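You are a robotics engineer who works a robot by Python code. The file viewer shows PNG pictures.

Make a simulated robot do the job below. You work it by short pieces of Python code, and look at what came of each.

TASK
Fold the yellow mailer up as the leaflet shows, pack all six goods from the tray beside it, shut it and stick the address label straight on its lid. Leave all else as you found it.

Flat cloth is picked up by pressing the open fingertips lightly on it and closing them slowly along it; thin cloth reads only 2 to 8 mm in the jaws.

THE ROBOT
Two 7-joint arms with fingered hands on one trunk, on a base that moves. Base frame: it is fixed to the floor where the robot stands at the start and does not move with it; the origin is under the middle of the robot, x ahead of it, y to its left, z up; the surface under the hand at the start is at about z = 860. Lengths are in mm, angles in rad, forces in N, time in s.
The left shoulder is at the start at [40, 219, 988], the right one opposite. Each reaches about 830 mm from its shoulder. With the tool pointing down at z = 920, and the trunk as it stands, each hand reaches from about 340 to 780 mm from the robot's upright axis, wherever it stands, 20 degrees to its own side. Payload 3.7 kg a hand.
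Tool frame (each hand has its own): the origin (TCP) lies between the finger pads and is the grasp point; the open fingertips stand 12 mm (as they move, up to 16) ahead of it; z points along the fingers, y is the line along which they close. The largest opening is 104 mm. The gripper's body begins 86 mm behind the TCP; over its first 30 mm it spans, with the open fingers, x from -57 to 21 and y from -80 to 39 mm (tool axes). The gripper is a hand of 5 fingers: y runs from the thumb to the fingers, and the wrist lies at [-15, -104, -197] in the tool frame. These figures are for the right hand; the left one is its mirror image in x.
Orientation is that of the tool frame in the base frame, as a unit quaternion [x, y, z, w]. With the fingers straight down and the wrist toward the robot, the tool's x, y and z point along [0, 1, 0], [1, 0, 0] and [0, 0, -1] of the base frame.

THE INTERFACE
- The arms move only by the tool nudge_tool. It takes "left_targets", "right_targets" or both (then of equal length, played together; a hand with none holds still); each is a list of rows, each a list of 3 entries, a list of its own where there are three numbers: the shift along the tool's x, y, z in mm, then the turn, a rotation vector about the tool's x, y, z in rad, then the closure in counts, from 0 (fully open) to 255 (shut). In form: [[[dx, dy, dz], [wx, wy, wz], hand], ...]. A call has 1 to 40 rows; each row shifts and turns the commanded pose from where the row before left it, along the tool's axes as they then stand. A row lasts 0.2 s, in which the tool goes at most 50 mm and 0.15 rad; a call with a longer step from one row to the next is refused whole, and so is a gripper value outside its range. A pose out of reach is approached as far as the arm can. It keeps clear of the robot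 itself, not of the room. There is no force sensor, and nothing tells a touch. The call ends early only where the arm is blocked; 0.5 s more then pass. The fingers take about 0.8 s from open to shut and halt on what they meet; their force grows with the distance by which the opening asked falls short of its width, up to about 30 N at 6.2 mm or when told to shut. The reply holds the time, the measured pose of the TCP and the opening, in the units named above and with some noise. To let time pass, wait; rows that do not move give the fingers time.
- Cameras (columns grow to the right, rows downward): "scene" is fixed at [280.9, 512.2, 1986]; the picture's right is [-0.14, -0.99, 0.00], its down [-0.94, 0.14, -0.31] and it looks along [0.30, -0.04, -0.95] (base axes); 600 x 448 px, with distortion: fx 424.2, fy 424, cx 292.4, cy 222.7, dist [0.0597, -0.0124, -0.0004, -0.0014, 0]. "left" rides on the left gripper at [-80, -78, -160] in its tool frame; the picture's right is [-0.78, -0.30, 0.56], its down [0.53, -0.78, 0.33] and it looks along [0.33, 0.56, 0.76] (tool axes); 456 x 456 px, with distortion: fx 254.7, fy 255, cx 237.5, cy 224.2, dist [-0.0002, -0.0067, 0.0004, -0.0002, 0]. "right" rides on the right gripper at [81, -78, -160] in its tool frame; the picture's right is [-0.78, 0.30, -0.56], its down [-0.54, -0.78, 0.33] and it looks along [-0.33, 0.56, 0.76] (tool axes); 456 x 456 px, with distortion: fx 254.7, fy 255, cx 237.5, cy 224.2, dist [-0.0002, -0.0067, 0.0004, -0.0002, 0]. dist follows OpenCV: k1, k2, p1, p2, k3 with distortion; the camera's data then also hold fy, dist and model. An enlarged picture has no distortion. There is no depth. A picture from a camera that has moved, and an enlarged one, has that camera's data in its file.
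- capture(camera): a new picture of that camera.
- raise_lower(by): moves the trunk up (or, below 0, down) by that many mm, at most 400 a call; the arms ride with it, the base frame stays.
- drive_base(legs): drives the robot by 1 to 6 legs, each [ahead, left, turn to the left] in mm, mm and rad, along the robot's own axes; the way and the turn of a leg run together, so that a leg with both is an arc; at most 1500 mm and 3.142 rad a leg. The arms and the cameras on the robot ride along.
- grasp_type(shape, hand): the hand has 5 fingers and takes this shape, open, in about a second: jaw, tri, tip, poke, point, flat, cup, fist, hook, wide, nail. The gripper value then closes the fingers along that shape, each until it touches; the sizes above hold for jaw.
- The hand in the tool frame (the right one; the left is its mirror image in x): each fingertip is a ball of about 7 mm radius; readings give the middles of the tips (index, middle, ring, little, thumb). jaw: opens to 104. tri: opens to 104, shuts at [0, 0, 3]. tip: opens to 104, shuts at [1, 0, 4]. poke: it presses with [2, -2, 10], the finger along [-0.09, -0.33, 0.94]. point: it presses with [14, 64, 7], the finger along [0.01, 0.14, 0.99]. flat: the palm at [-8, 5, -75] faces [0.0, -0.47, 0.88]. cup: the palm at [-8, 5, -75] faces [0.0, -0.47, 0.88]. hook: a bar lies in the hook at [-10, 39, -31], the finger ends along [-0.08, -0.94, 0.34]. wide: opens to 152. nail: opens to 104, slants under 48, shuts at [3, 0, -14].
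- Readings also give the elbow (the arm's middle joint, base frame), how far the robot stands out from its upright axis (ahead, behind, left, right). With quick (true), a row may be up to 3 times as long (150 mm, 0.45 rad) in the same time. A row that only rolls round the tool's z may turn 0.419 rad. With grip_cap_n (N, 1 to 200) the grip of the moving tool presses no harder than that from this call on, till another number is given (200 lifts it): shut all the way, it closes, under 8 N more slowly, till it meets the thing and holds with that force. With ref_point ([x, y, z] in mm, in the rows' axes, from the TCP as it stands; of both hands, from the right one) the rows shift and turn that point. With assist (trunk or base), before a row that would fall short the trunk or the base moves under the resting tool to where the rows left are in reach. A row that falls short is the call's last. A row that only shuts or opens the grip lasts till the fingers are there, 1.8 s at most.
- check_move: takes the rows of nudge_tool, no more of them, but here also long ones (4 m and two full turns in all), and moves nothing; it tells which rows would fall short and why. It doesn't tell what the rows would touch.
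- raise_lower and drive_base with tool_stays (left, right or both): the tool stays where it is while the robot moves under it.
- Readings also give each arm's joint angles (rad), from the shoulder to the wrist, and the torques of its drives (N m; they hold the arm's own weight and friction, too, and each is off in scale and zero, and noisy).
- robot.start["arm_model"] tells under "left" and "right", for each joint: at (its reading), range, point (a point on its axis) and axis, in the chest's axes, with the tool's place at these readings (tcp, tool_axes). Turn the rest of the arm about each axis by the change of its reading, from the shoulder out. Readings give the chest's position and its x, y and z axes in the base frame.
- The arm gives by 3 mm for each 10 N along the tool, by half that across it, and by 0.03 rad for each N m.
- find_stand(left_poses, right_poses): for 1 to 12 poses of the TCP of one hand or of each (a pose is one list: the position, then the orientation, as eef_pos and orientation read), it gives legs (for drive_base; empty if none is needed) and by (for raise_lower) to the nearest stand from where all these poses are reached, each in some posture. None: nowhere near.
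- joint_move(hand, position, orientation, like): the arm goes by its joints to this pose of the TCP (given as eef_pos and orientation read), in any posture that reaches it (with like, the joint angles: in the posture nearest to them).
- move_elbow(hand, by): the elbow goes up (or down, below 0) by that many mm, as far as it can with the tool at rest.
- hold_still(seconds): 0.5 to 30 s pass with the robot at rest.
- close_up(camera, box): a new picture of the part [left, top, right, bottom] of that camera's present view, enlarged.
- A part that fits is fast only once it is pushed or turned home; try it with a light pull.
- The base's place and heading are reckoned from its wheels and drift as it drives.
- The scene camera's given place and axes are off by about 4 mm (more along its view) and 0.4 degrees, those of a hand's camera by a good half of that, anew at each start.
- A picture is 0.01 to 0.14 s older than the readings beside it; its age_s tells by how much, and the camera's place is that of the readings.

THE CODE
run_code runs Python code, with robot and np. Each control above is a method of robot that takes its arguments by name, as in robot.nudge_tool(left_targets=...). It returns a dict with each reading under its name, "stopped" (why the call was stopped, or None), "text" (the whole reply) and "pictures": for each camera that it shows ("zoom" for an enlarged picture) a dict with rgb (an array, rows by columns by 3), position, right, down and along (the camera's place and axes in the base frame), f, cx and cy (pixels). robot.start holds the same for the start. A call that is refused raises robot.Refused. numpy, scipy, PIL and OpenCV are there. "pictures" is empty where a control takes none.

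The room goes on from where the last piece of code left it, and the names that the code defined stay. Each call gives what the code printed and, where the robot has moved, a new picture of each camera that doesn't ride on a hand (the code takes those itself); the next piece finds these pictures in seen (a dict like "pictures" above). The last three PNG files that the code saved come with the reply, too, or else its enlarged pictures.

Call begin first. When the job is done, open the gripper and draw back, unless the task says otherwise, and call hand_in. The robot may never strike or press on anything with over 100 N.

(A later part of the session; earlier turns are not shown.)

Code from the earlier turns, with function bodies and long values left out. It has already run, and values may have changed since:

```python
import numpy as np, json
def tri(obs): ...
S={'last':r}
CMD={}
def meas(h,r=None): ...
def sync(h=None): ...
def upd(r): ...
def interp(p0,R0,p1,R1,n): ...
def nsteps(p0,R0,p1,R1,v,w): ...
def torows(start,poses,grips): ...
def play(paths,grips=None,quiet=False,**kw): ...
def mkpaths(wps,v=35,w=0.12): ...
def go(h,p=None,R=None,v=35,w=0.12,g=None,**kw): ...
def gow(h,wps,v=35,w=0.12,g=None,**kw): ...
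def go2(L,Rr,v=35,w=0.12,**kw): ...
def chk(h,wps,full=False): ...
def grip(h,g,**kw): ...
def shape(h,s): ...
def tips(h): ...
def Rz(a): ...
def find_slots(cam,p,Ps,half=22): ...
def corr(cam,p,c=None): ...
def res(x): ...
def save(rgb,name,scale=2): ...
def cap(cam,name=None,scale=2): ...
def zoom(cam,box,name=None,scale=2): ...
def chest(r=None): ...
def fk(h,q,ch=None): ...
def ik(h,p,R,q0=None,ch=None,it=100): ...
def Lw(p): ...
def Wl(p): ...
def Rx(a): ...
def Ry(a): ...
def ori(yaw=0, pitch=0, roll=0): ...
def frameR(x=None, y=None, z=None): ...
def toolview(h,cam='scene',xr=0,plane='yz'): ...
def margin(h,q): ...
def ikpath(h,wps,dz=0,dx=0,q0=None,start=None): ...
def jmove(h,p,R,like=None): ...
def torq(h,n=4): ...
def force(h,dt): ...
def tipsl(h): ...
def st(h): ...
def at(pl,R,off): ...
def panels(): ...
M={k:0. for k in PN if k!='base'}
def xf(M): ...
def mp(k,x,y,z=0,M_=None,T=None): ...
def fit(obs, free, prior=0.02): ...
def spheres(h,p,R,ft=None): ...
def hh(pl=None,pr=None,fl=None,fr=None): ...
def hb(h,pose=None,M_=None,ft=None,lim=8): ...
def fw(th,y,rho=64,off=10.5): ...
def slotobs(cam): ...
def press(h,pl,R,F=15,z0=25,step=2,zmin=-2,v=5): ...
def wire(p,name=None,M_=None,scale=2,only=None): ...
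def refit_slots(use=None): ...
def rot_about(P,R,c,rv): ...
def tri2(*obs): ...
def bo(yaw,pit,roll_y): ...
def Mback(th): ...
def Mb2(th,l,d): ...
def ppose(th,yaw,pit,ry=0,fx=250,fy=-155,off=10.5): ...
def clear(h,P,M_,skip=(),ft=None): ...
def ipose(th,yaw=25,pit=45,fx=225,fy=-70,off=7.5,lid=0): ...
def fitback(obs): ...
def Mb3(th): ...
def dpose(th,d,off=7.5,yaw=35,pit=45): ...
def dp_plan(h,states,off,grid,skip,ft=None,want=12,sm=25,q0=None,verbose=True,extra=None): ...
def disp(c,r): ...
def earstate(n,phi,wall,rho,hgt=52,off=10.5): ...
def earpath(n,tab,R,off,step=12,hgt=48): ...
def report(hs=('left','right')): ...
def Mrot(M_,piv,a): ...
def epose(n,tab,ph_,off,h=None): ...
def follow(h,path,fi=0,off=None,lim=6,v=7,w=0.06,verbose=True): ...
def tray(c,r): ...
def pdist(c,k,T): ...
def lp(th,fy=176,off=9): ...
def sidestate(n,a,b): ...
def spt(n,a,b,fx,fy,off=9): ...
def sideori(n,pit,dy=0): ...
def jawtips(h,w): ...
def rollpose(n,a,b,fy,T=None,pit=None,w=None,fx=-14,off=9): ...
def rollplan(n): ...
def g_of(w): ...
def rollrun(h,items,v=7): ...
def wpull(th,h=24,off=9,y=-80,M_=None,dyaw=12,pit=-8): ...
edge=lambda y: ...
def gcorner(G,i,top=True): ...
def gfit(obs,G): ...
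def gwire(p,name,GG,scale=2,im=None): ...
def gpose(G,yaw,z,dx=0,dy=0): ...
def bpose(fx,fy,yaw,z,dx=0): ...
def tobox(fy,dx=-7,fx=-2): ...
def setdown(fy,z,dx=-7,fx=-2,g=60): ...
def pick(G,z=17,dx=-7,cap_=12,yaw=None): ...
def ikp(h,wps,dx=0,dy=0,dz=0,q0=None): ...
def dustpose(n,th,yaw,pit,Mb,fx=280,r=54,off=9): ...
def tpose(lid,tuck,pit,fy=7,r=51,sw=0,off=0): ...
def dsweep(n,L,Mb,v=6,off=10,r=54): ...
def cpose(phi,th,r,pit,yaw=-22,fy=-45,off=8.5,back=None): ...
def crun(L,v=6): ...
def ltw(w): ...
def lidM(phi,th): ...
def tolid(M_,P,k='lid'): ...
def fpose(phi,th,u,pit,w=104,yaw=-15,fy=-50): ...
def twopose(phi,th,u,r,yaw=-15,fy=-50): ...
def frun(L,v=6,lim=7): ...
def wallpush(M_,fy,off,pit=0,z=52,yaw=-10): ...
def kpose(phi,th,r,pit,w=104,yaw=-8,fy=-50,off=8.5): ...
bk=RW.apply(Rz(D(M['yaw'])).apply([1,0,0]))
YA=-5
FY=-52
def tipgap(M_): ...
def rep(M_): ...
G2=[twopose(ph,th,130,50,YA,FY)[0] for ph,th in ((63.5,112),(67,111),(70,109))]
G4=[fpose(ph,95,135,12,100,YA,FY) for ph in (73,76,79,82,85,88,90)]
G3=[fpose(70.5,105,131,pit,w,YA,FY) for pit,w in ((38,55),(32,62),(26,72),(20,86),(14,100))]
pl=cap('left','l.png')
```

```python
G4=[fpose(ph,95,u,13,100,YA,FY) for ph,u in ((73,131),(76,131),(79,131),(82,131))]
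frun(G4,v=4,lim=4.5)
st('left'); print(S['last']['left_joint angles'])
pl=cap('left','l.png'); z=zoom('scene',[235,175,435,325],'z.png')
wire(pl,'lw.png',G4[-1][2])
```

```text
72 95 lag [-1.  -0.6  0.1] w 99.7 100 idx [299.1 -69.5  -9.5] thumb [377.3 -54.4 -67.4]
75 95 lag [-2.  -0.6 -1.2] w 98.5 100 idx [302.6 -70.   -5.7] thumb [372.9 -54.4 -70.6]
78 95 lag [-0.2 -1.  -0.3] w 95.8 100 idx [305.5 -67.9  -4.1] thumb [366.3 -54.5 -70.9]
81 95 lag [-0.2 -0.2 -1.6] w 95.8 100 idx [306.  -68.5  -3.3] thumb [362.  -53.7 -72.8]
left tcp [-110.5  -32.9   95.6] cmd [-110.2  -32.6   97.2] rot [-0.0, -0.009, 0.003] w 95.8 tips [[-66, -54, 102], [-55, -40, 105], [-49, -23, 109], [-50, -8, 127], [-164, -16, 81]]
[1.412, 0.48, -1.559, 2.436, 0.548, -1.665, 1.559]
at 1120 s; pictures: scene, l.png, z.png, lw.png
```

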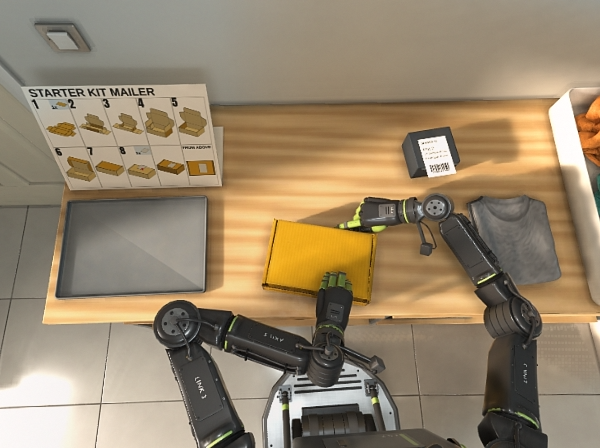

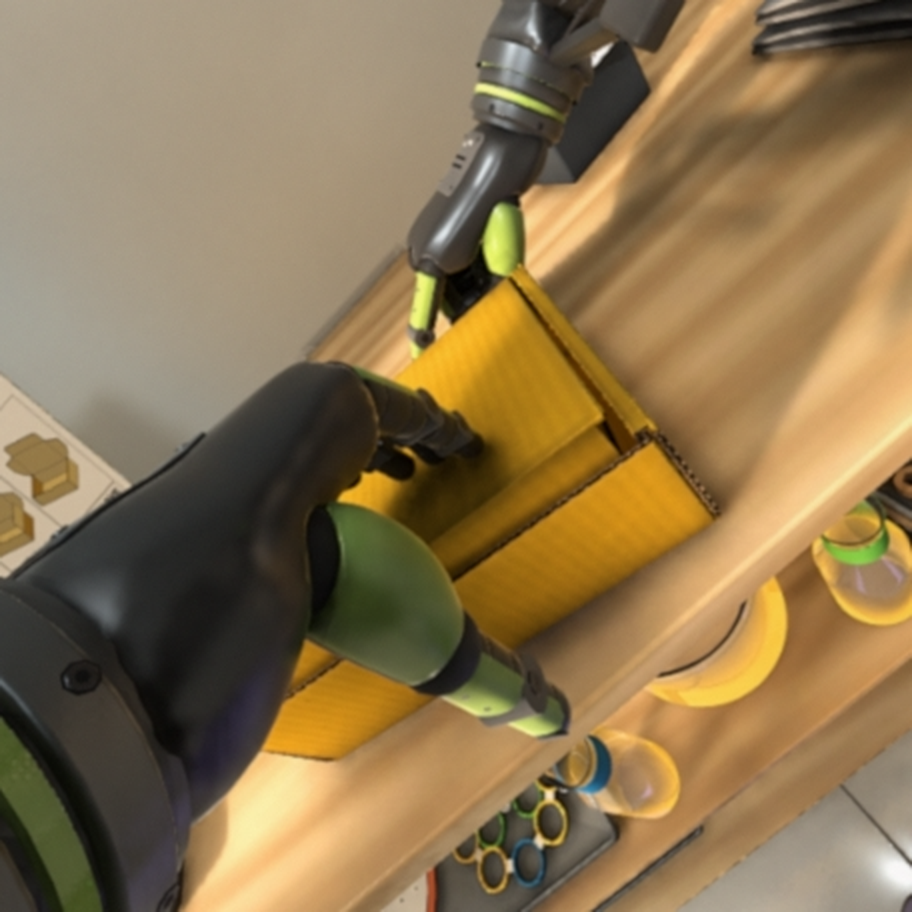

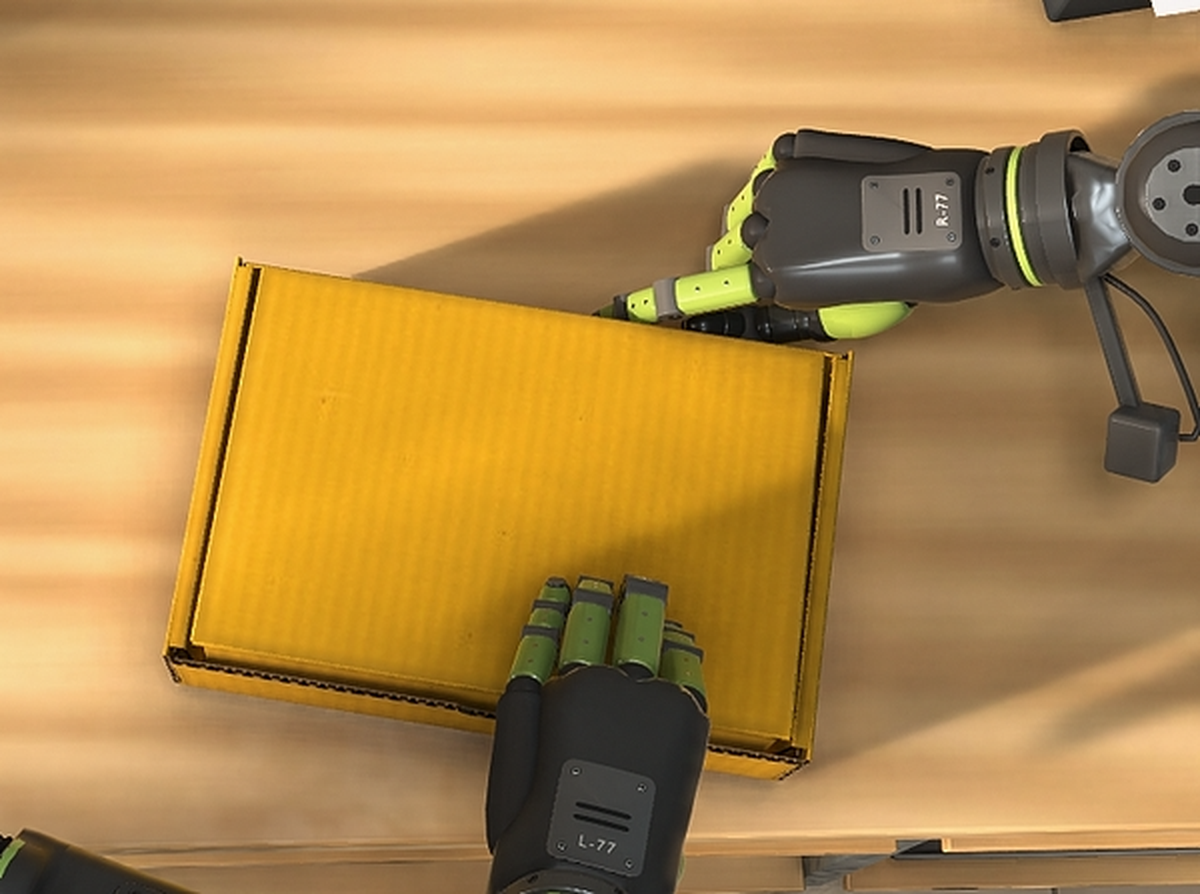

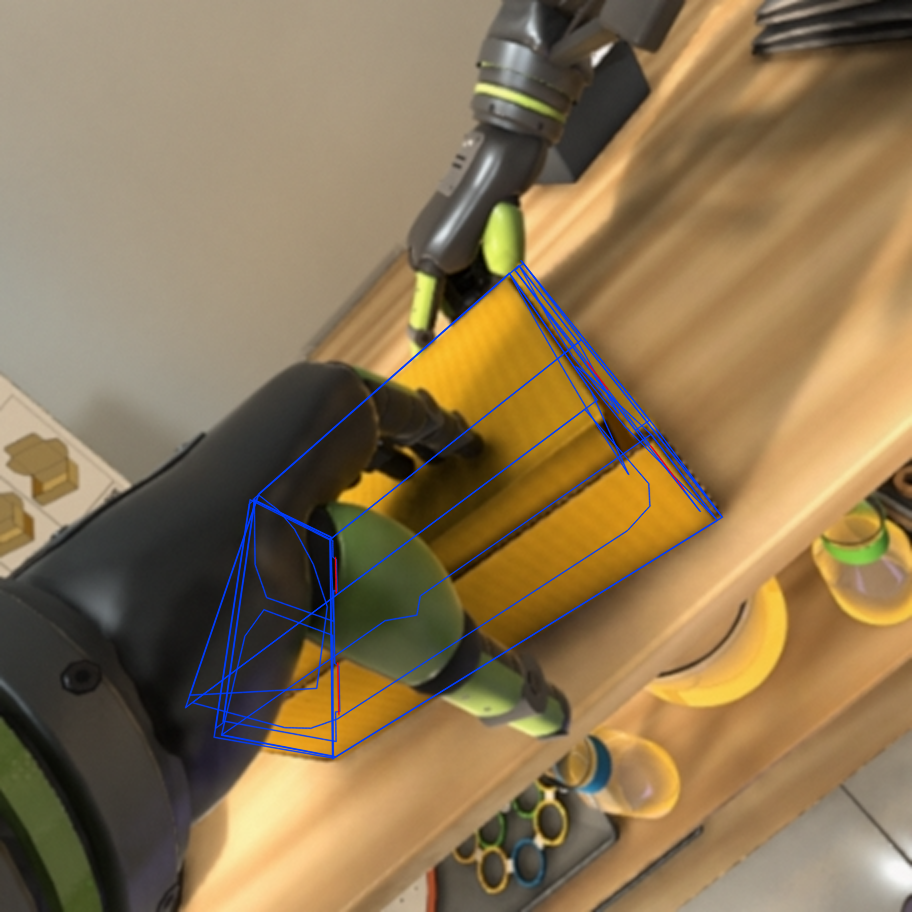

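```python
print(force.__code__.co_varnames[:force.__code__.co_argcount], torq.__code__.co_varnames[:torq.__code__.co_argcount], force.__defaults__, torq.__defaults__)
G5=[fpose(ph,92,u,13,100,YA,FY) for ph,u in ((84,132),(86,133),(88,134))]
frun(G5,v=3,lim=4.5)
st('left'); print(S['last']['left_joint angles'])
pl=cap('left','l.png'); z=zoom('scene',[235,175,435,325],'z.png')
wire(pl,'lw.png',dict(M,lid=88.6,tuck=90))
```

```text
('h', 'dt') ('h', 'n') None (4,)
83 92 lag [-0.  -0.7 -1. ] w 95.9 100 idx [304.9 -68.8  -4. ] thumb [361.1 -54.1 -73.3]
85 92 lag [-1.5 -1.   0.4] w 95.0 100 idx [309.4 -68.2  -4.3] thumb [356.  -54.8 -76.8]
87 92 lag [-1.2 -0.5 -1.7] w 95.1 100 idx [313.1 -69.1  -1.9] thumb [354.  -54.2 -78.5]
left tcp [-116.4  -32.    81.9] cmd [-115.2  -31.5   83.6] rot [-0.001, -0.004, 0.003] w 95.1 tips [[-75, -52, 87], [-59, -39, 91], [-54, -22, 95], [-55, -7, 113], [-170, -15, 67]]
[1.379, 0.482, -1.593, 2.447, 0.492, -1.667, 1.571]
at 1123 s; pictures: scene, l.png, z.png, lw.png
```

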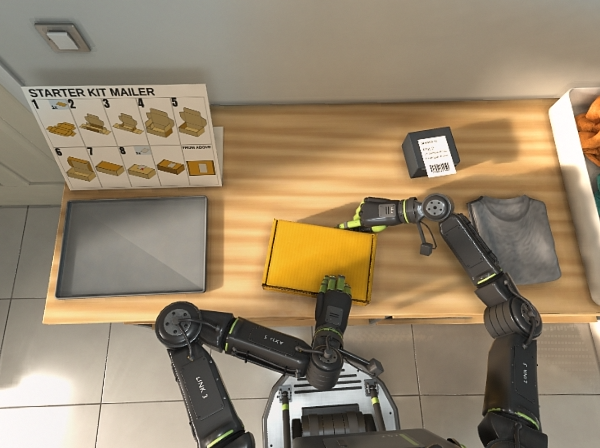

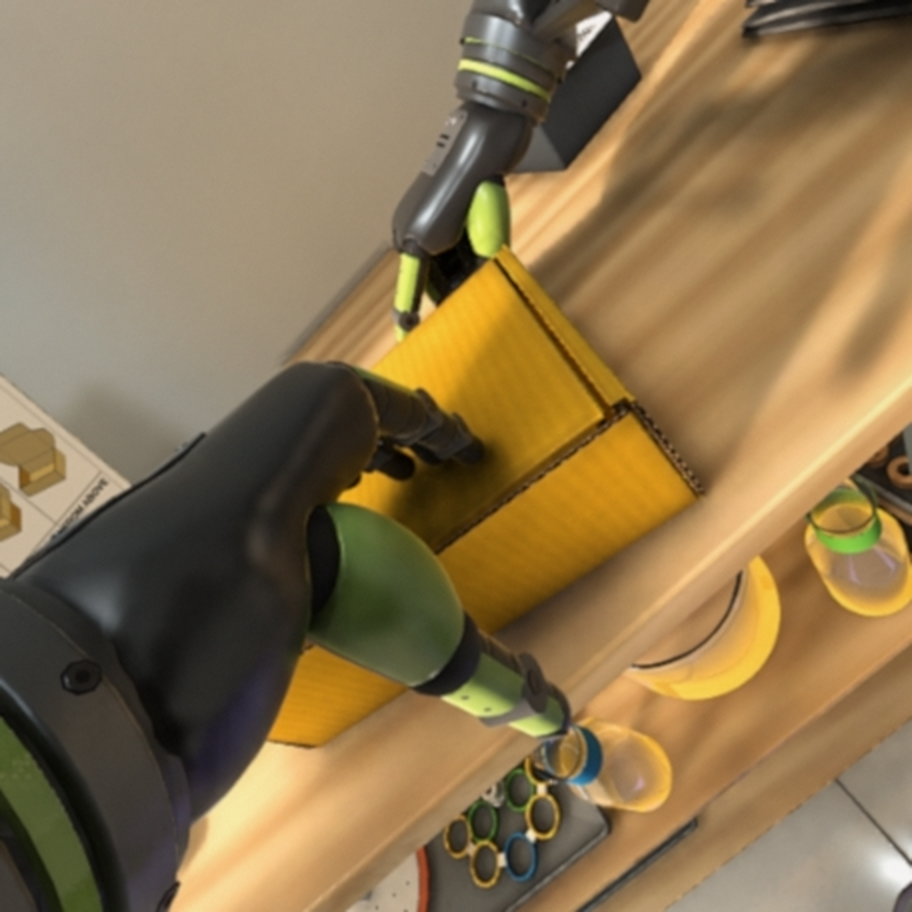

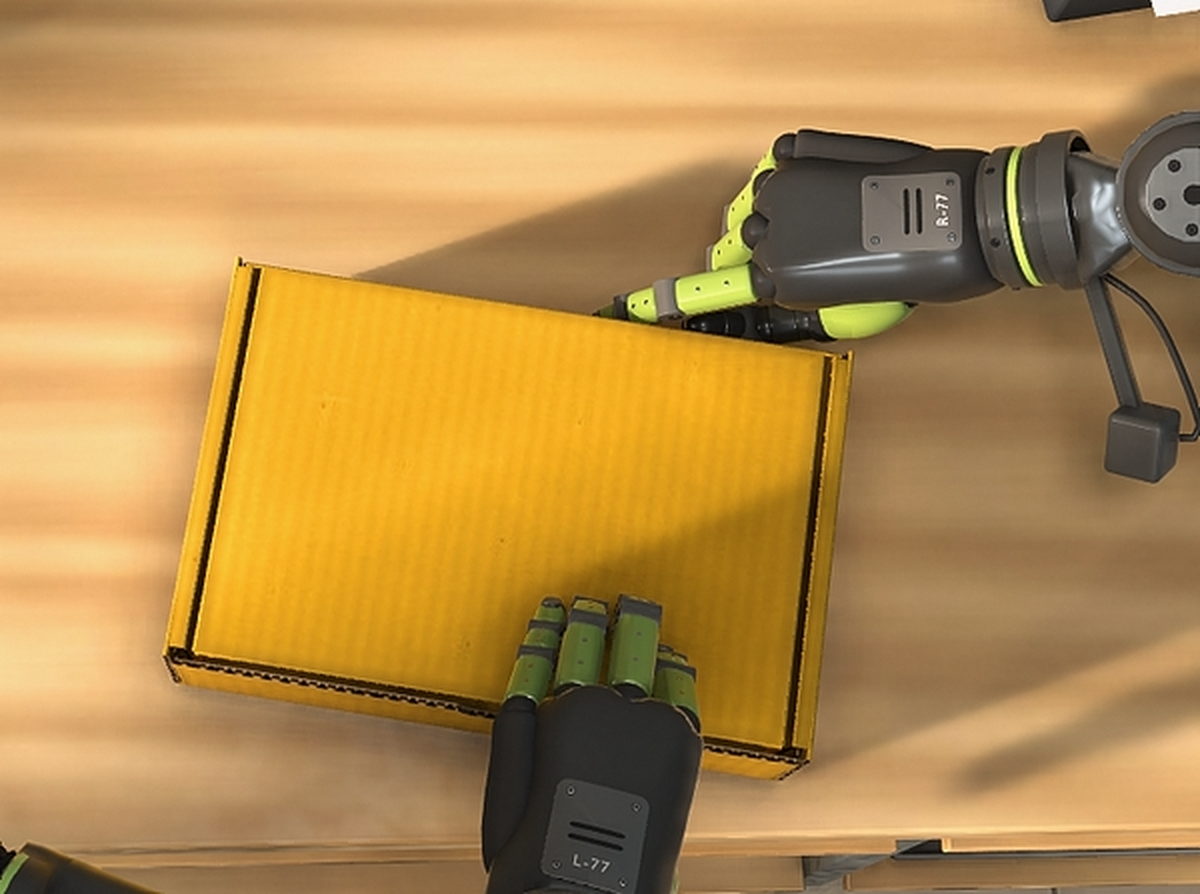

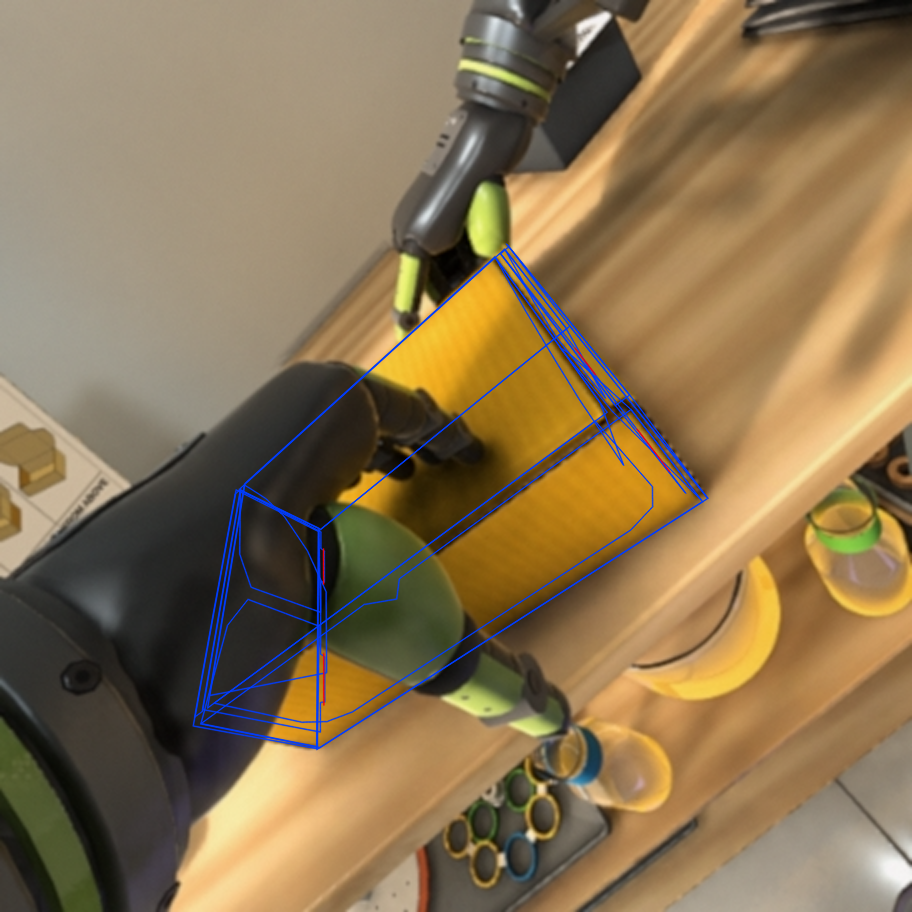

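```python
t0=torq('left')
P,R=CMD['left']
for dz in (2,4,6):
    go('left',P+np.array([0,0,-dz]),R,v=3)
    t1=torq('left')
    print(dz,np.round(force('left',t1-t0),1),tipsl('left'), Wl(meas('left')[0]).round(1))
pl=cap('left','l.png'); z=zoom('scene',[235,175,435,325],'z.png')
```

```text
left at [-117.1  -31.4   81.6] err [-1.9  0.1  0. ] rot [-0.001, -0.004, 0.003] w 97.2 q [1.38, 0.48, -1.6, 2.45, 0.49, -1.67, 1.57]
2 [-0.   0.2  0.7] [[ -66.8  -54.6   90.7]
 [ -60.1  -38.6   90.6]
 [ -55.3  -21.1   94.5]
 [ -56.3   -6.2  112.3]
 [-170.5  -14.4   66.8]] [-117.2  -31.4   81.6]
left at [-117.2  -32.    79.7] err [-2.  -0.5  0.1] rot [0.0, -0.006, 0.003] w 97.1 q [1.37, 0.48, -1.6, 2.44, 0.48, -1.67, 1.57]
4 [-0.4  0.2 -0.2] [[ -65.1  -55.    89.9]
 [ -59.8  -39.2   88.3]
 [ -55.3  -21.6   92.2]
 [ -56.4   -6.6  110. ]
 [-170.4  -15.2   64.3]] [-117.2  -32.    79.2]
left at [-116.7  -30.4   77.4] err [-1.5  1.1 -0.2] rot [-0.001, -0.007, 0.003] w 100.4 q [1.37, 0.48, -1.61, 2.44, 0.47, -1.66, 1.57]
6 [-0.1 -0.1 -0.1] [[ -65.8  -53.6   86.9]
 [ -59.6  -37.2   87.5]
 [ -54.7  -20.2   90.1]
 [ -55.7   -5.3  107.9]
 [-169.9  -13.1   62.3]] [-116.7  -30.3   77.1]
at 1133 s; pictures: scene, l.png, z.png
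```

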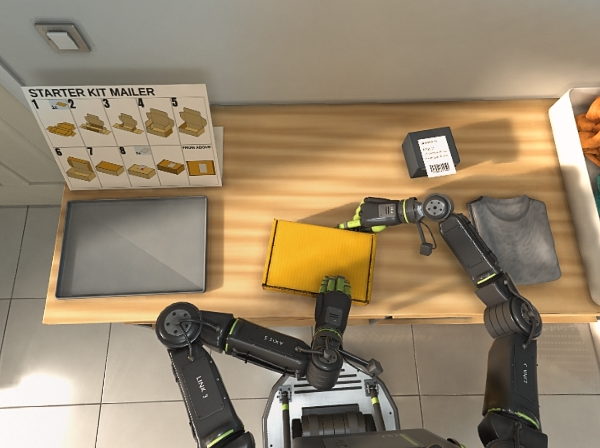

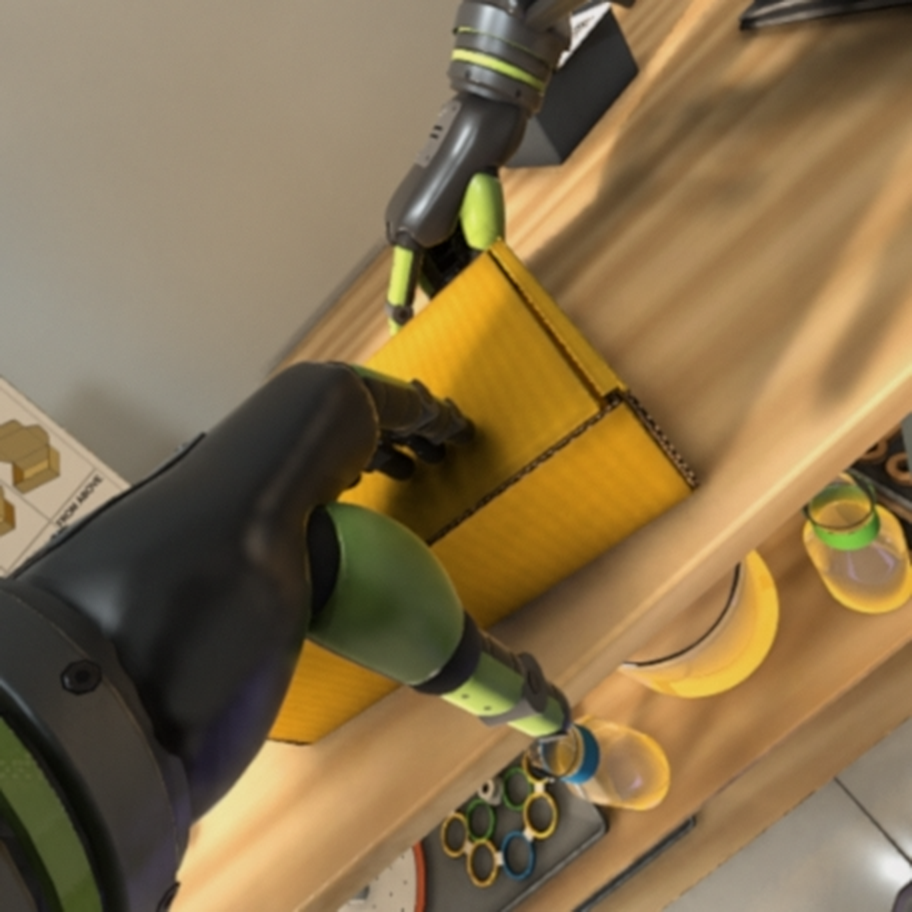

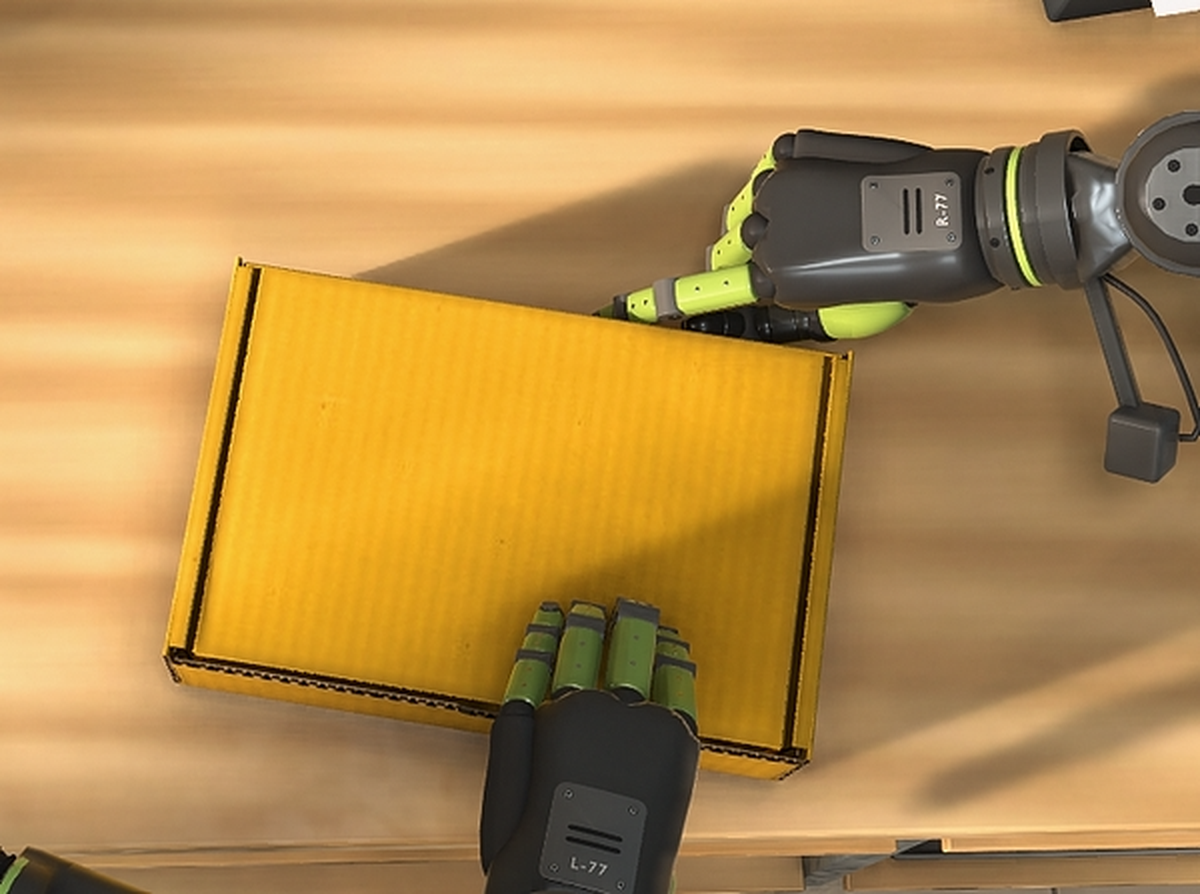

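```python
for dz in (7.5,9,10.5,12):
    go('left',P+np.array([0,0,-dz]),R,v=3)
    t1=torq('left'); f=force('left',t1-t0)
    print(dz,np.round(f,1),np.array(tipsl('left'))[:3,2], Wl(meas('left')[0]).round(1))
    if abs(f[2])>4.5: break
pl=cap('left','l.png'); z=zoom('scene',[235,175,435,325],'z.png')
```

```text
left at [-115.9  -31.5   76.2] err [-0.7 -0.   0.1] rot [-0.001, -0.007, 0.001] w 99.3 q [1.36, 0.48, -1.61, 2.44, 0.46, -1.66, 1.57]
7.5 [-0.1  0.3  0.1] [86.  85.6 89.2] [-115.8  -31.5   76.2]
left at [-115.7  -31.7   75.8] err [-0.5 -0.2  1.2] rot [-0.002, -0.01, 0.003] w 99.2 q [1.36, 0.48, -1.61, 2.44, 0.46, -1.66, 1.57]
9 [-0.  -0.3 -1.9] [84.5 83.2 87.7] [-116.2  -31.    74.5]
left at [-115.5  -32.7   74.6] err [-0.3 -1.2  1.5] rot [-0.003, -0.016, 0.004] w 99.0 q [1.36, 0.48, -1.62, 2.44, 0.44, -1.66, 1.57]
10.5 [-0.3 -0.8 -4.2] [85.3 84.  88.5] [-115.3  -32.6   74.9]
left at [-117.8  -31.7   72.9] err [-2.6 -0.2  1.3] rot [-0.006, -0.018, 0.006] w 98.8 q [1.35, 0.48, -1.62, 2.44, 0.44, -1.66, 1.58]
12 [-1.  -0.8 -6.7] [84.8 84.9 88. ] [-117.   -31.1   74.1]
at 1143 s; pictures: scene, l.png, z.png
```

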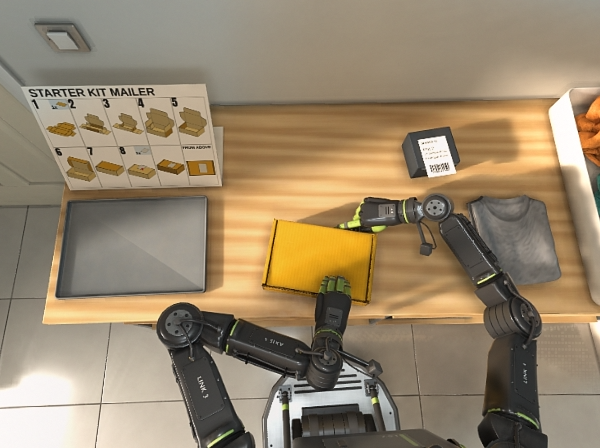

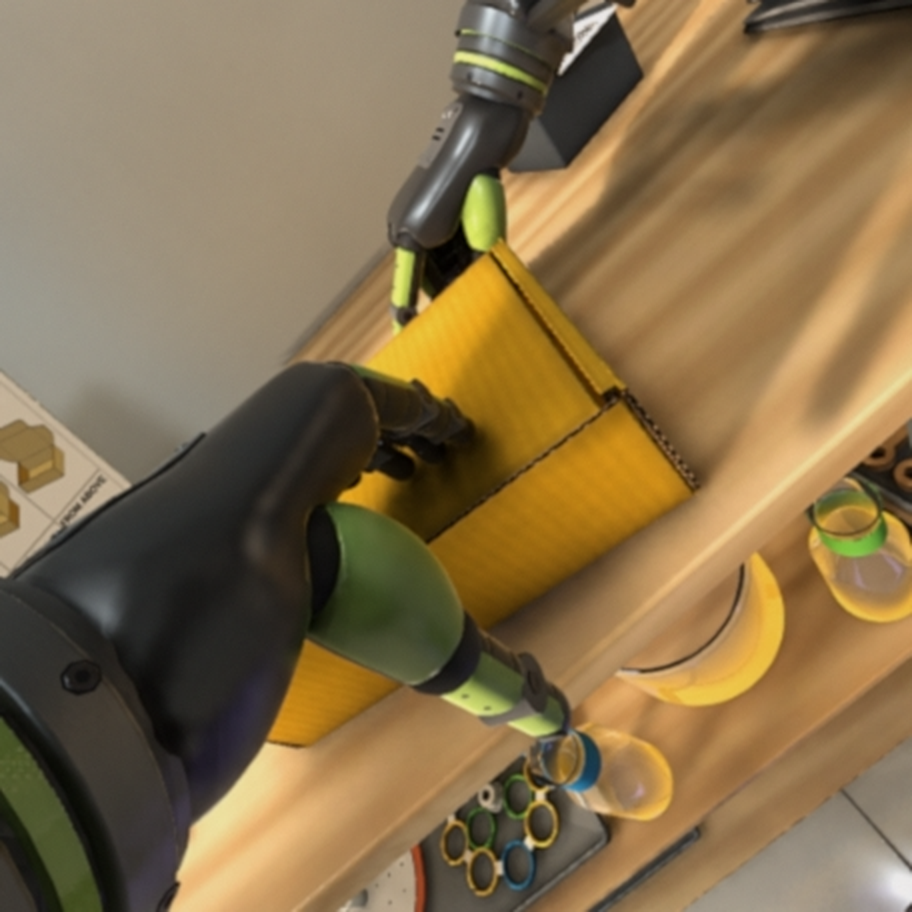

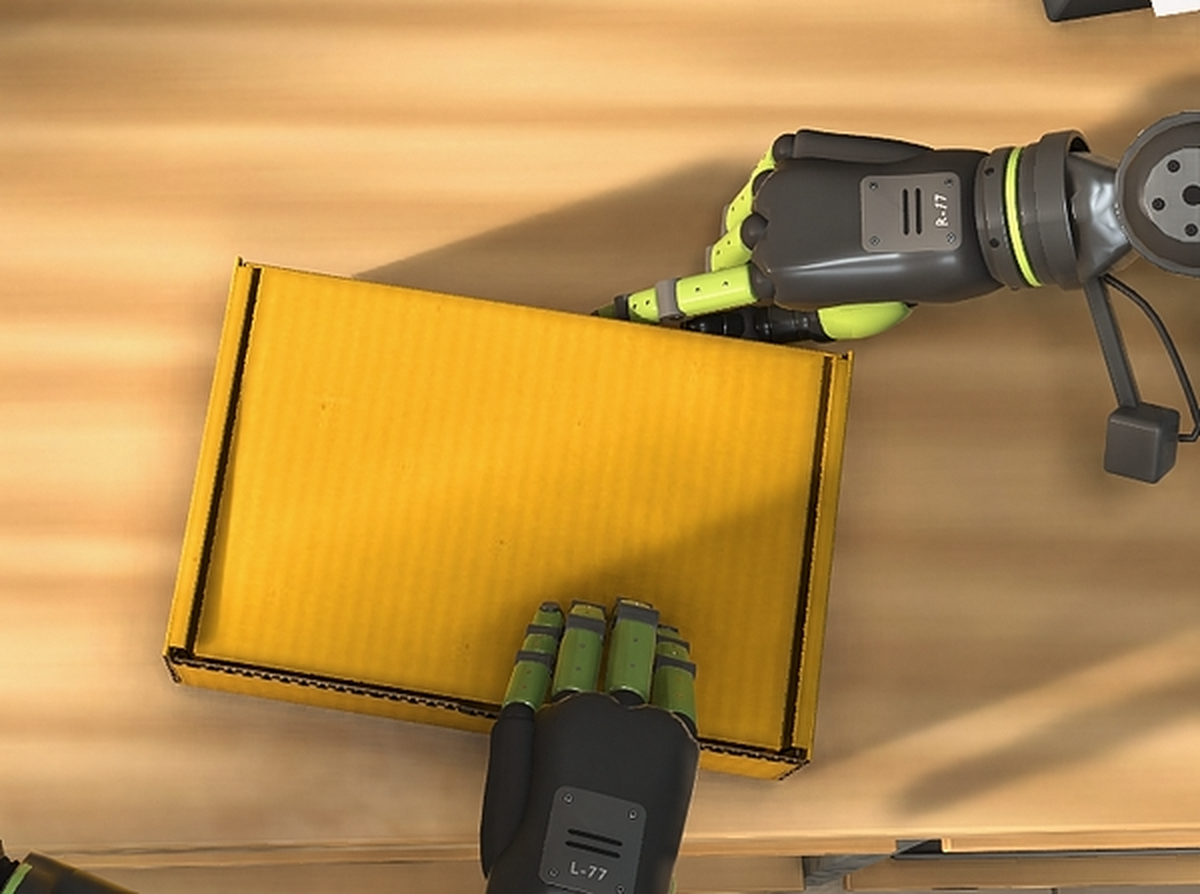

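```python
upd(robot.hold_still(seconds=3))
go('left',P+np.array([0,0,8]),R,v=2)
pl=cap('left','l0.png')
go('left',P+np.array([0,0,40]),R,v=5)
upd(robot.hold_still(seconds=2))
pl=cap('left','l.png'); z=zoom('scene',[235,175,435,325],'z.png'); pr=cap('right','r.png')
```

```text
left at [-117.9  -31.2   91.3] err [-2.6  0.3 -0.3] rot [-0.001, -0.001, 0.002] w 96.0 q [1.4, 0.48, -1.58, 2.45, 0.53, -1.67, 1.57]
left at [-118.1  -31.8  122.3] err [-2.9 -0.3 -1.3] rot [-0.001, -0.001, 0.002] w 96.0 q [1.46, 0.47, -1.48, 2.46, 0.66, -1.71, 1.56]
at 1152 s; pictures: scene, l.png, z.png, r.png
```

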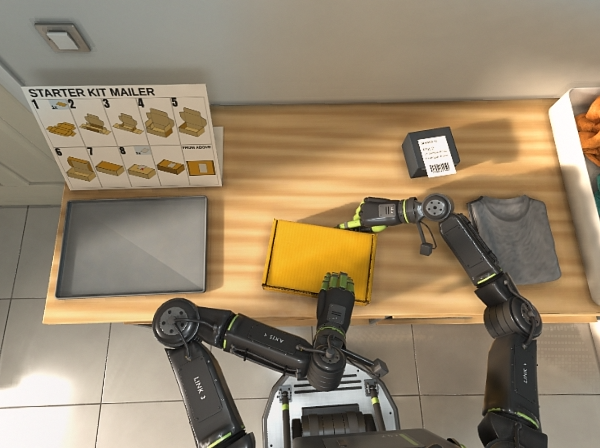

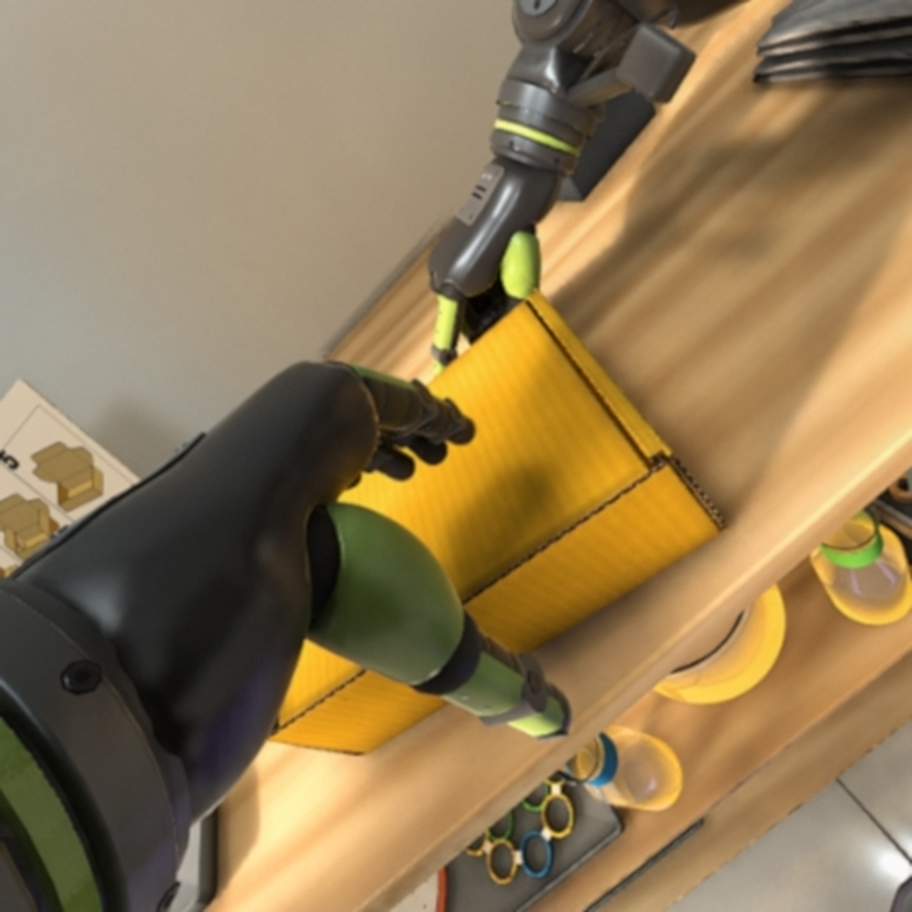

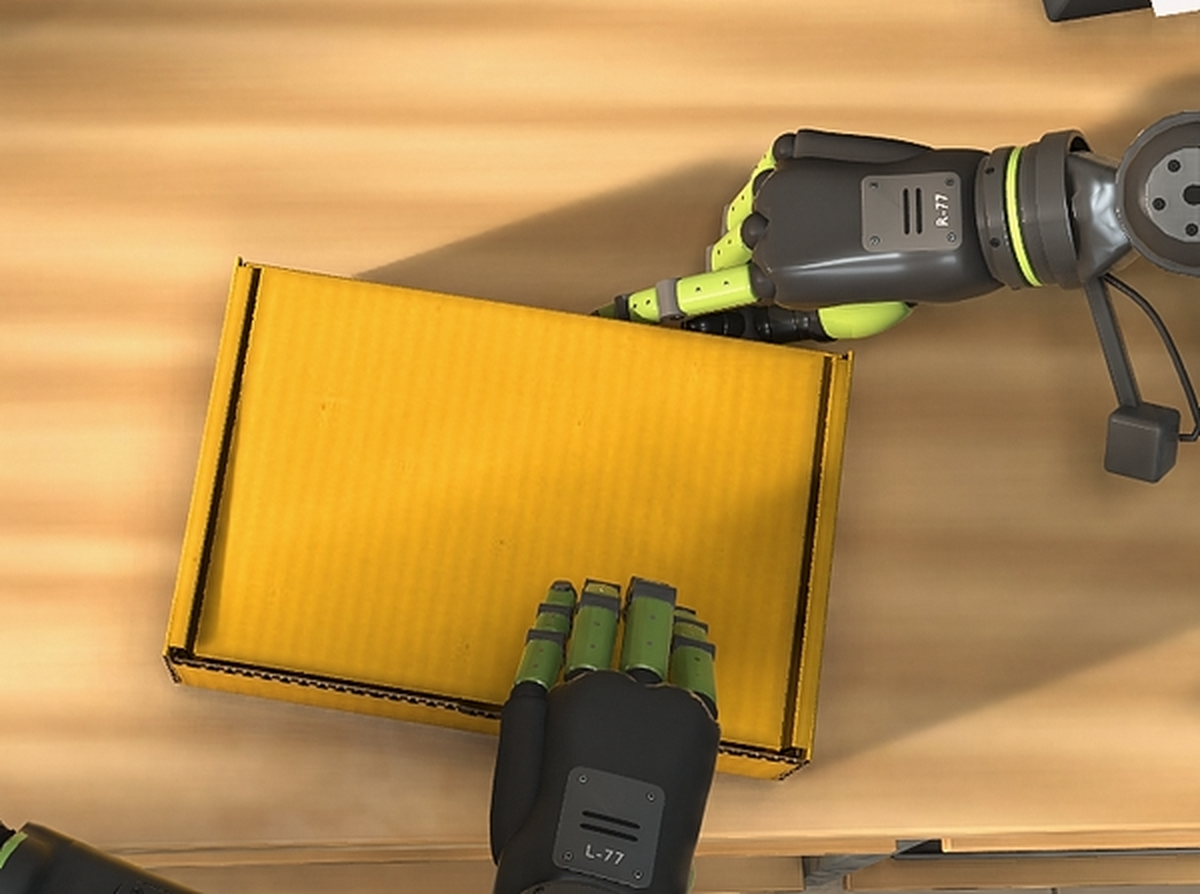

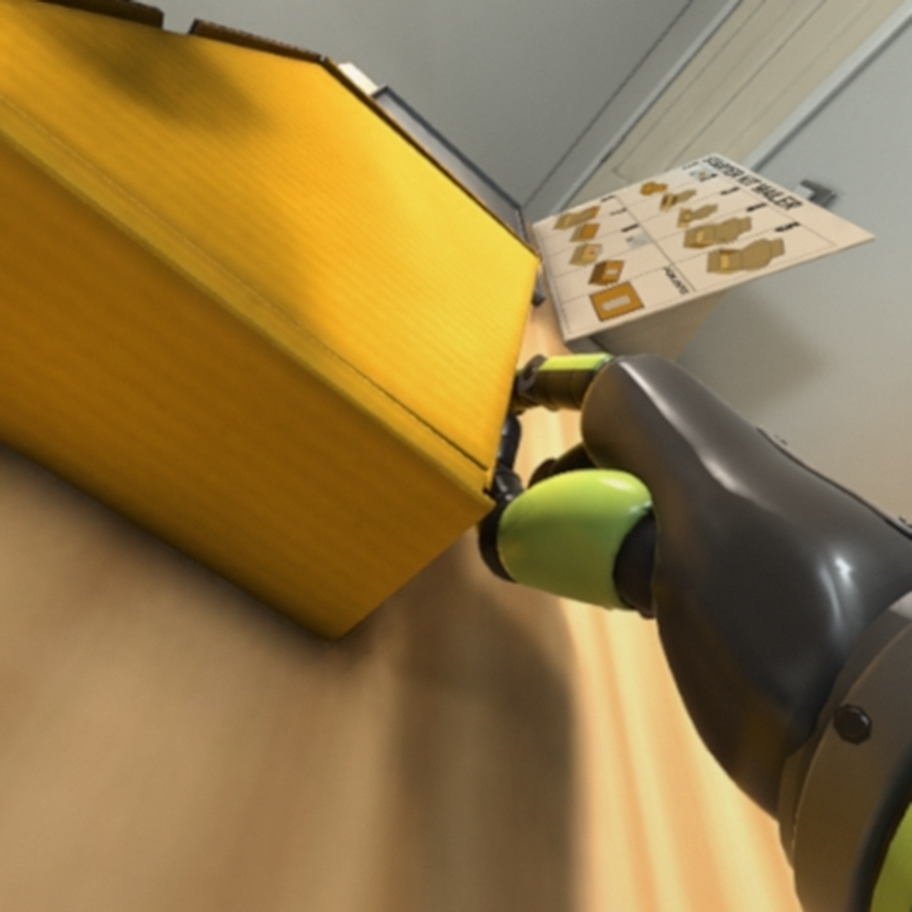

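```python
Pr,Rr=CMD['right']
wps=[(Pr+bk*14,Rr),(Pr+bk*18+np.array([0,0,80]),Rr),(Pr+bk*10+np.array([0,0,150]),Rr)]
print(chk('right',wps))
gow('right',wps[:1],v=5); gow('right',wps[1:],v=15)
Pl,Rl=CMD['left']
R2=ori(10,10,0)
wl=[(Pl+np.array([0,0,50]),Rl),(Lw([-20,200,220]),R2)]
print(chk('left',wl))
gow('left',wl,v=25)
z=zoom('scene',[235,175,435,325],'z.png')
zl=zoom('scene',[120,140,225,190],'zl.png')
zd=zoom('scene',[385,115,485,190],'zd.png')
```

```text
right every row is in reach
True
right at [ 105.8 -112.8   26.6] err [ 0.  -4.3  0.6] rot [0.002, -0.001, -0.001] w 0.1 q [1.11, 0.45, -1.02, 0.97, 2.0, -1.15, -1.27]
right at [ 101.5 -110.5  176.5] err [-0.4 -3.   0.5] rot [0.0, -0.001, -0.003] w 0.1 q [1.34, 0.5, -0.99, 1.1, 2.0, -1.27, -0.97]
left every row is in reach
True
left at [-23.6 199.1 218.3] err [-3.6 -0.9 -1.7] rot [0.001, 0.003, 0.005] w 96.0 q [1.55, 1.05, -1.17, 2.25, 1.0, -1.66, 1.24]
at 1160 s; pictures: scene, z.png, zl.png, zd.png
```

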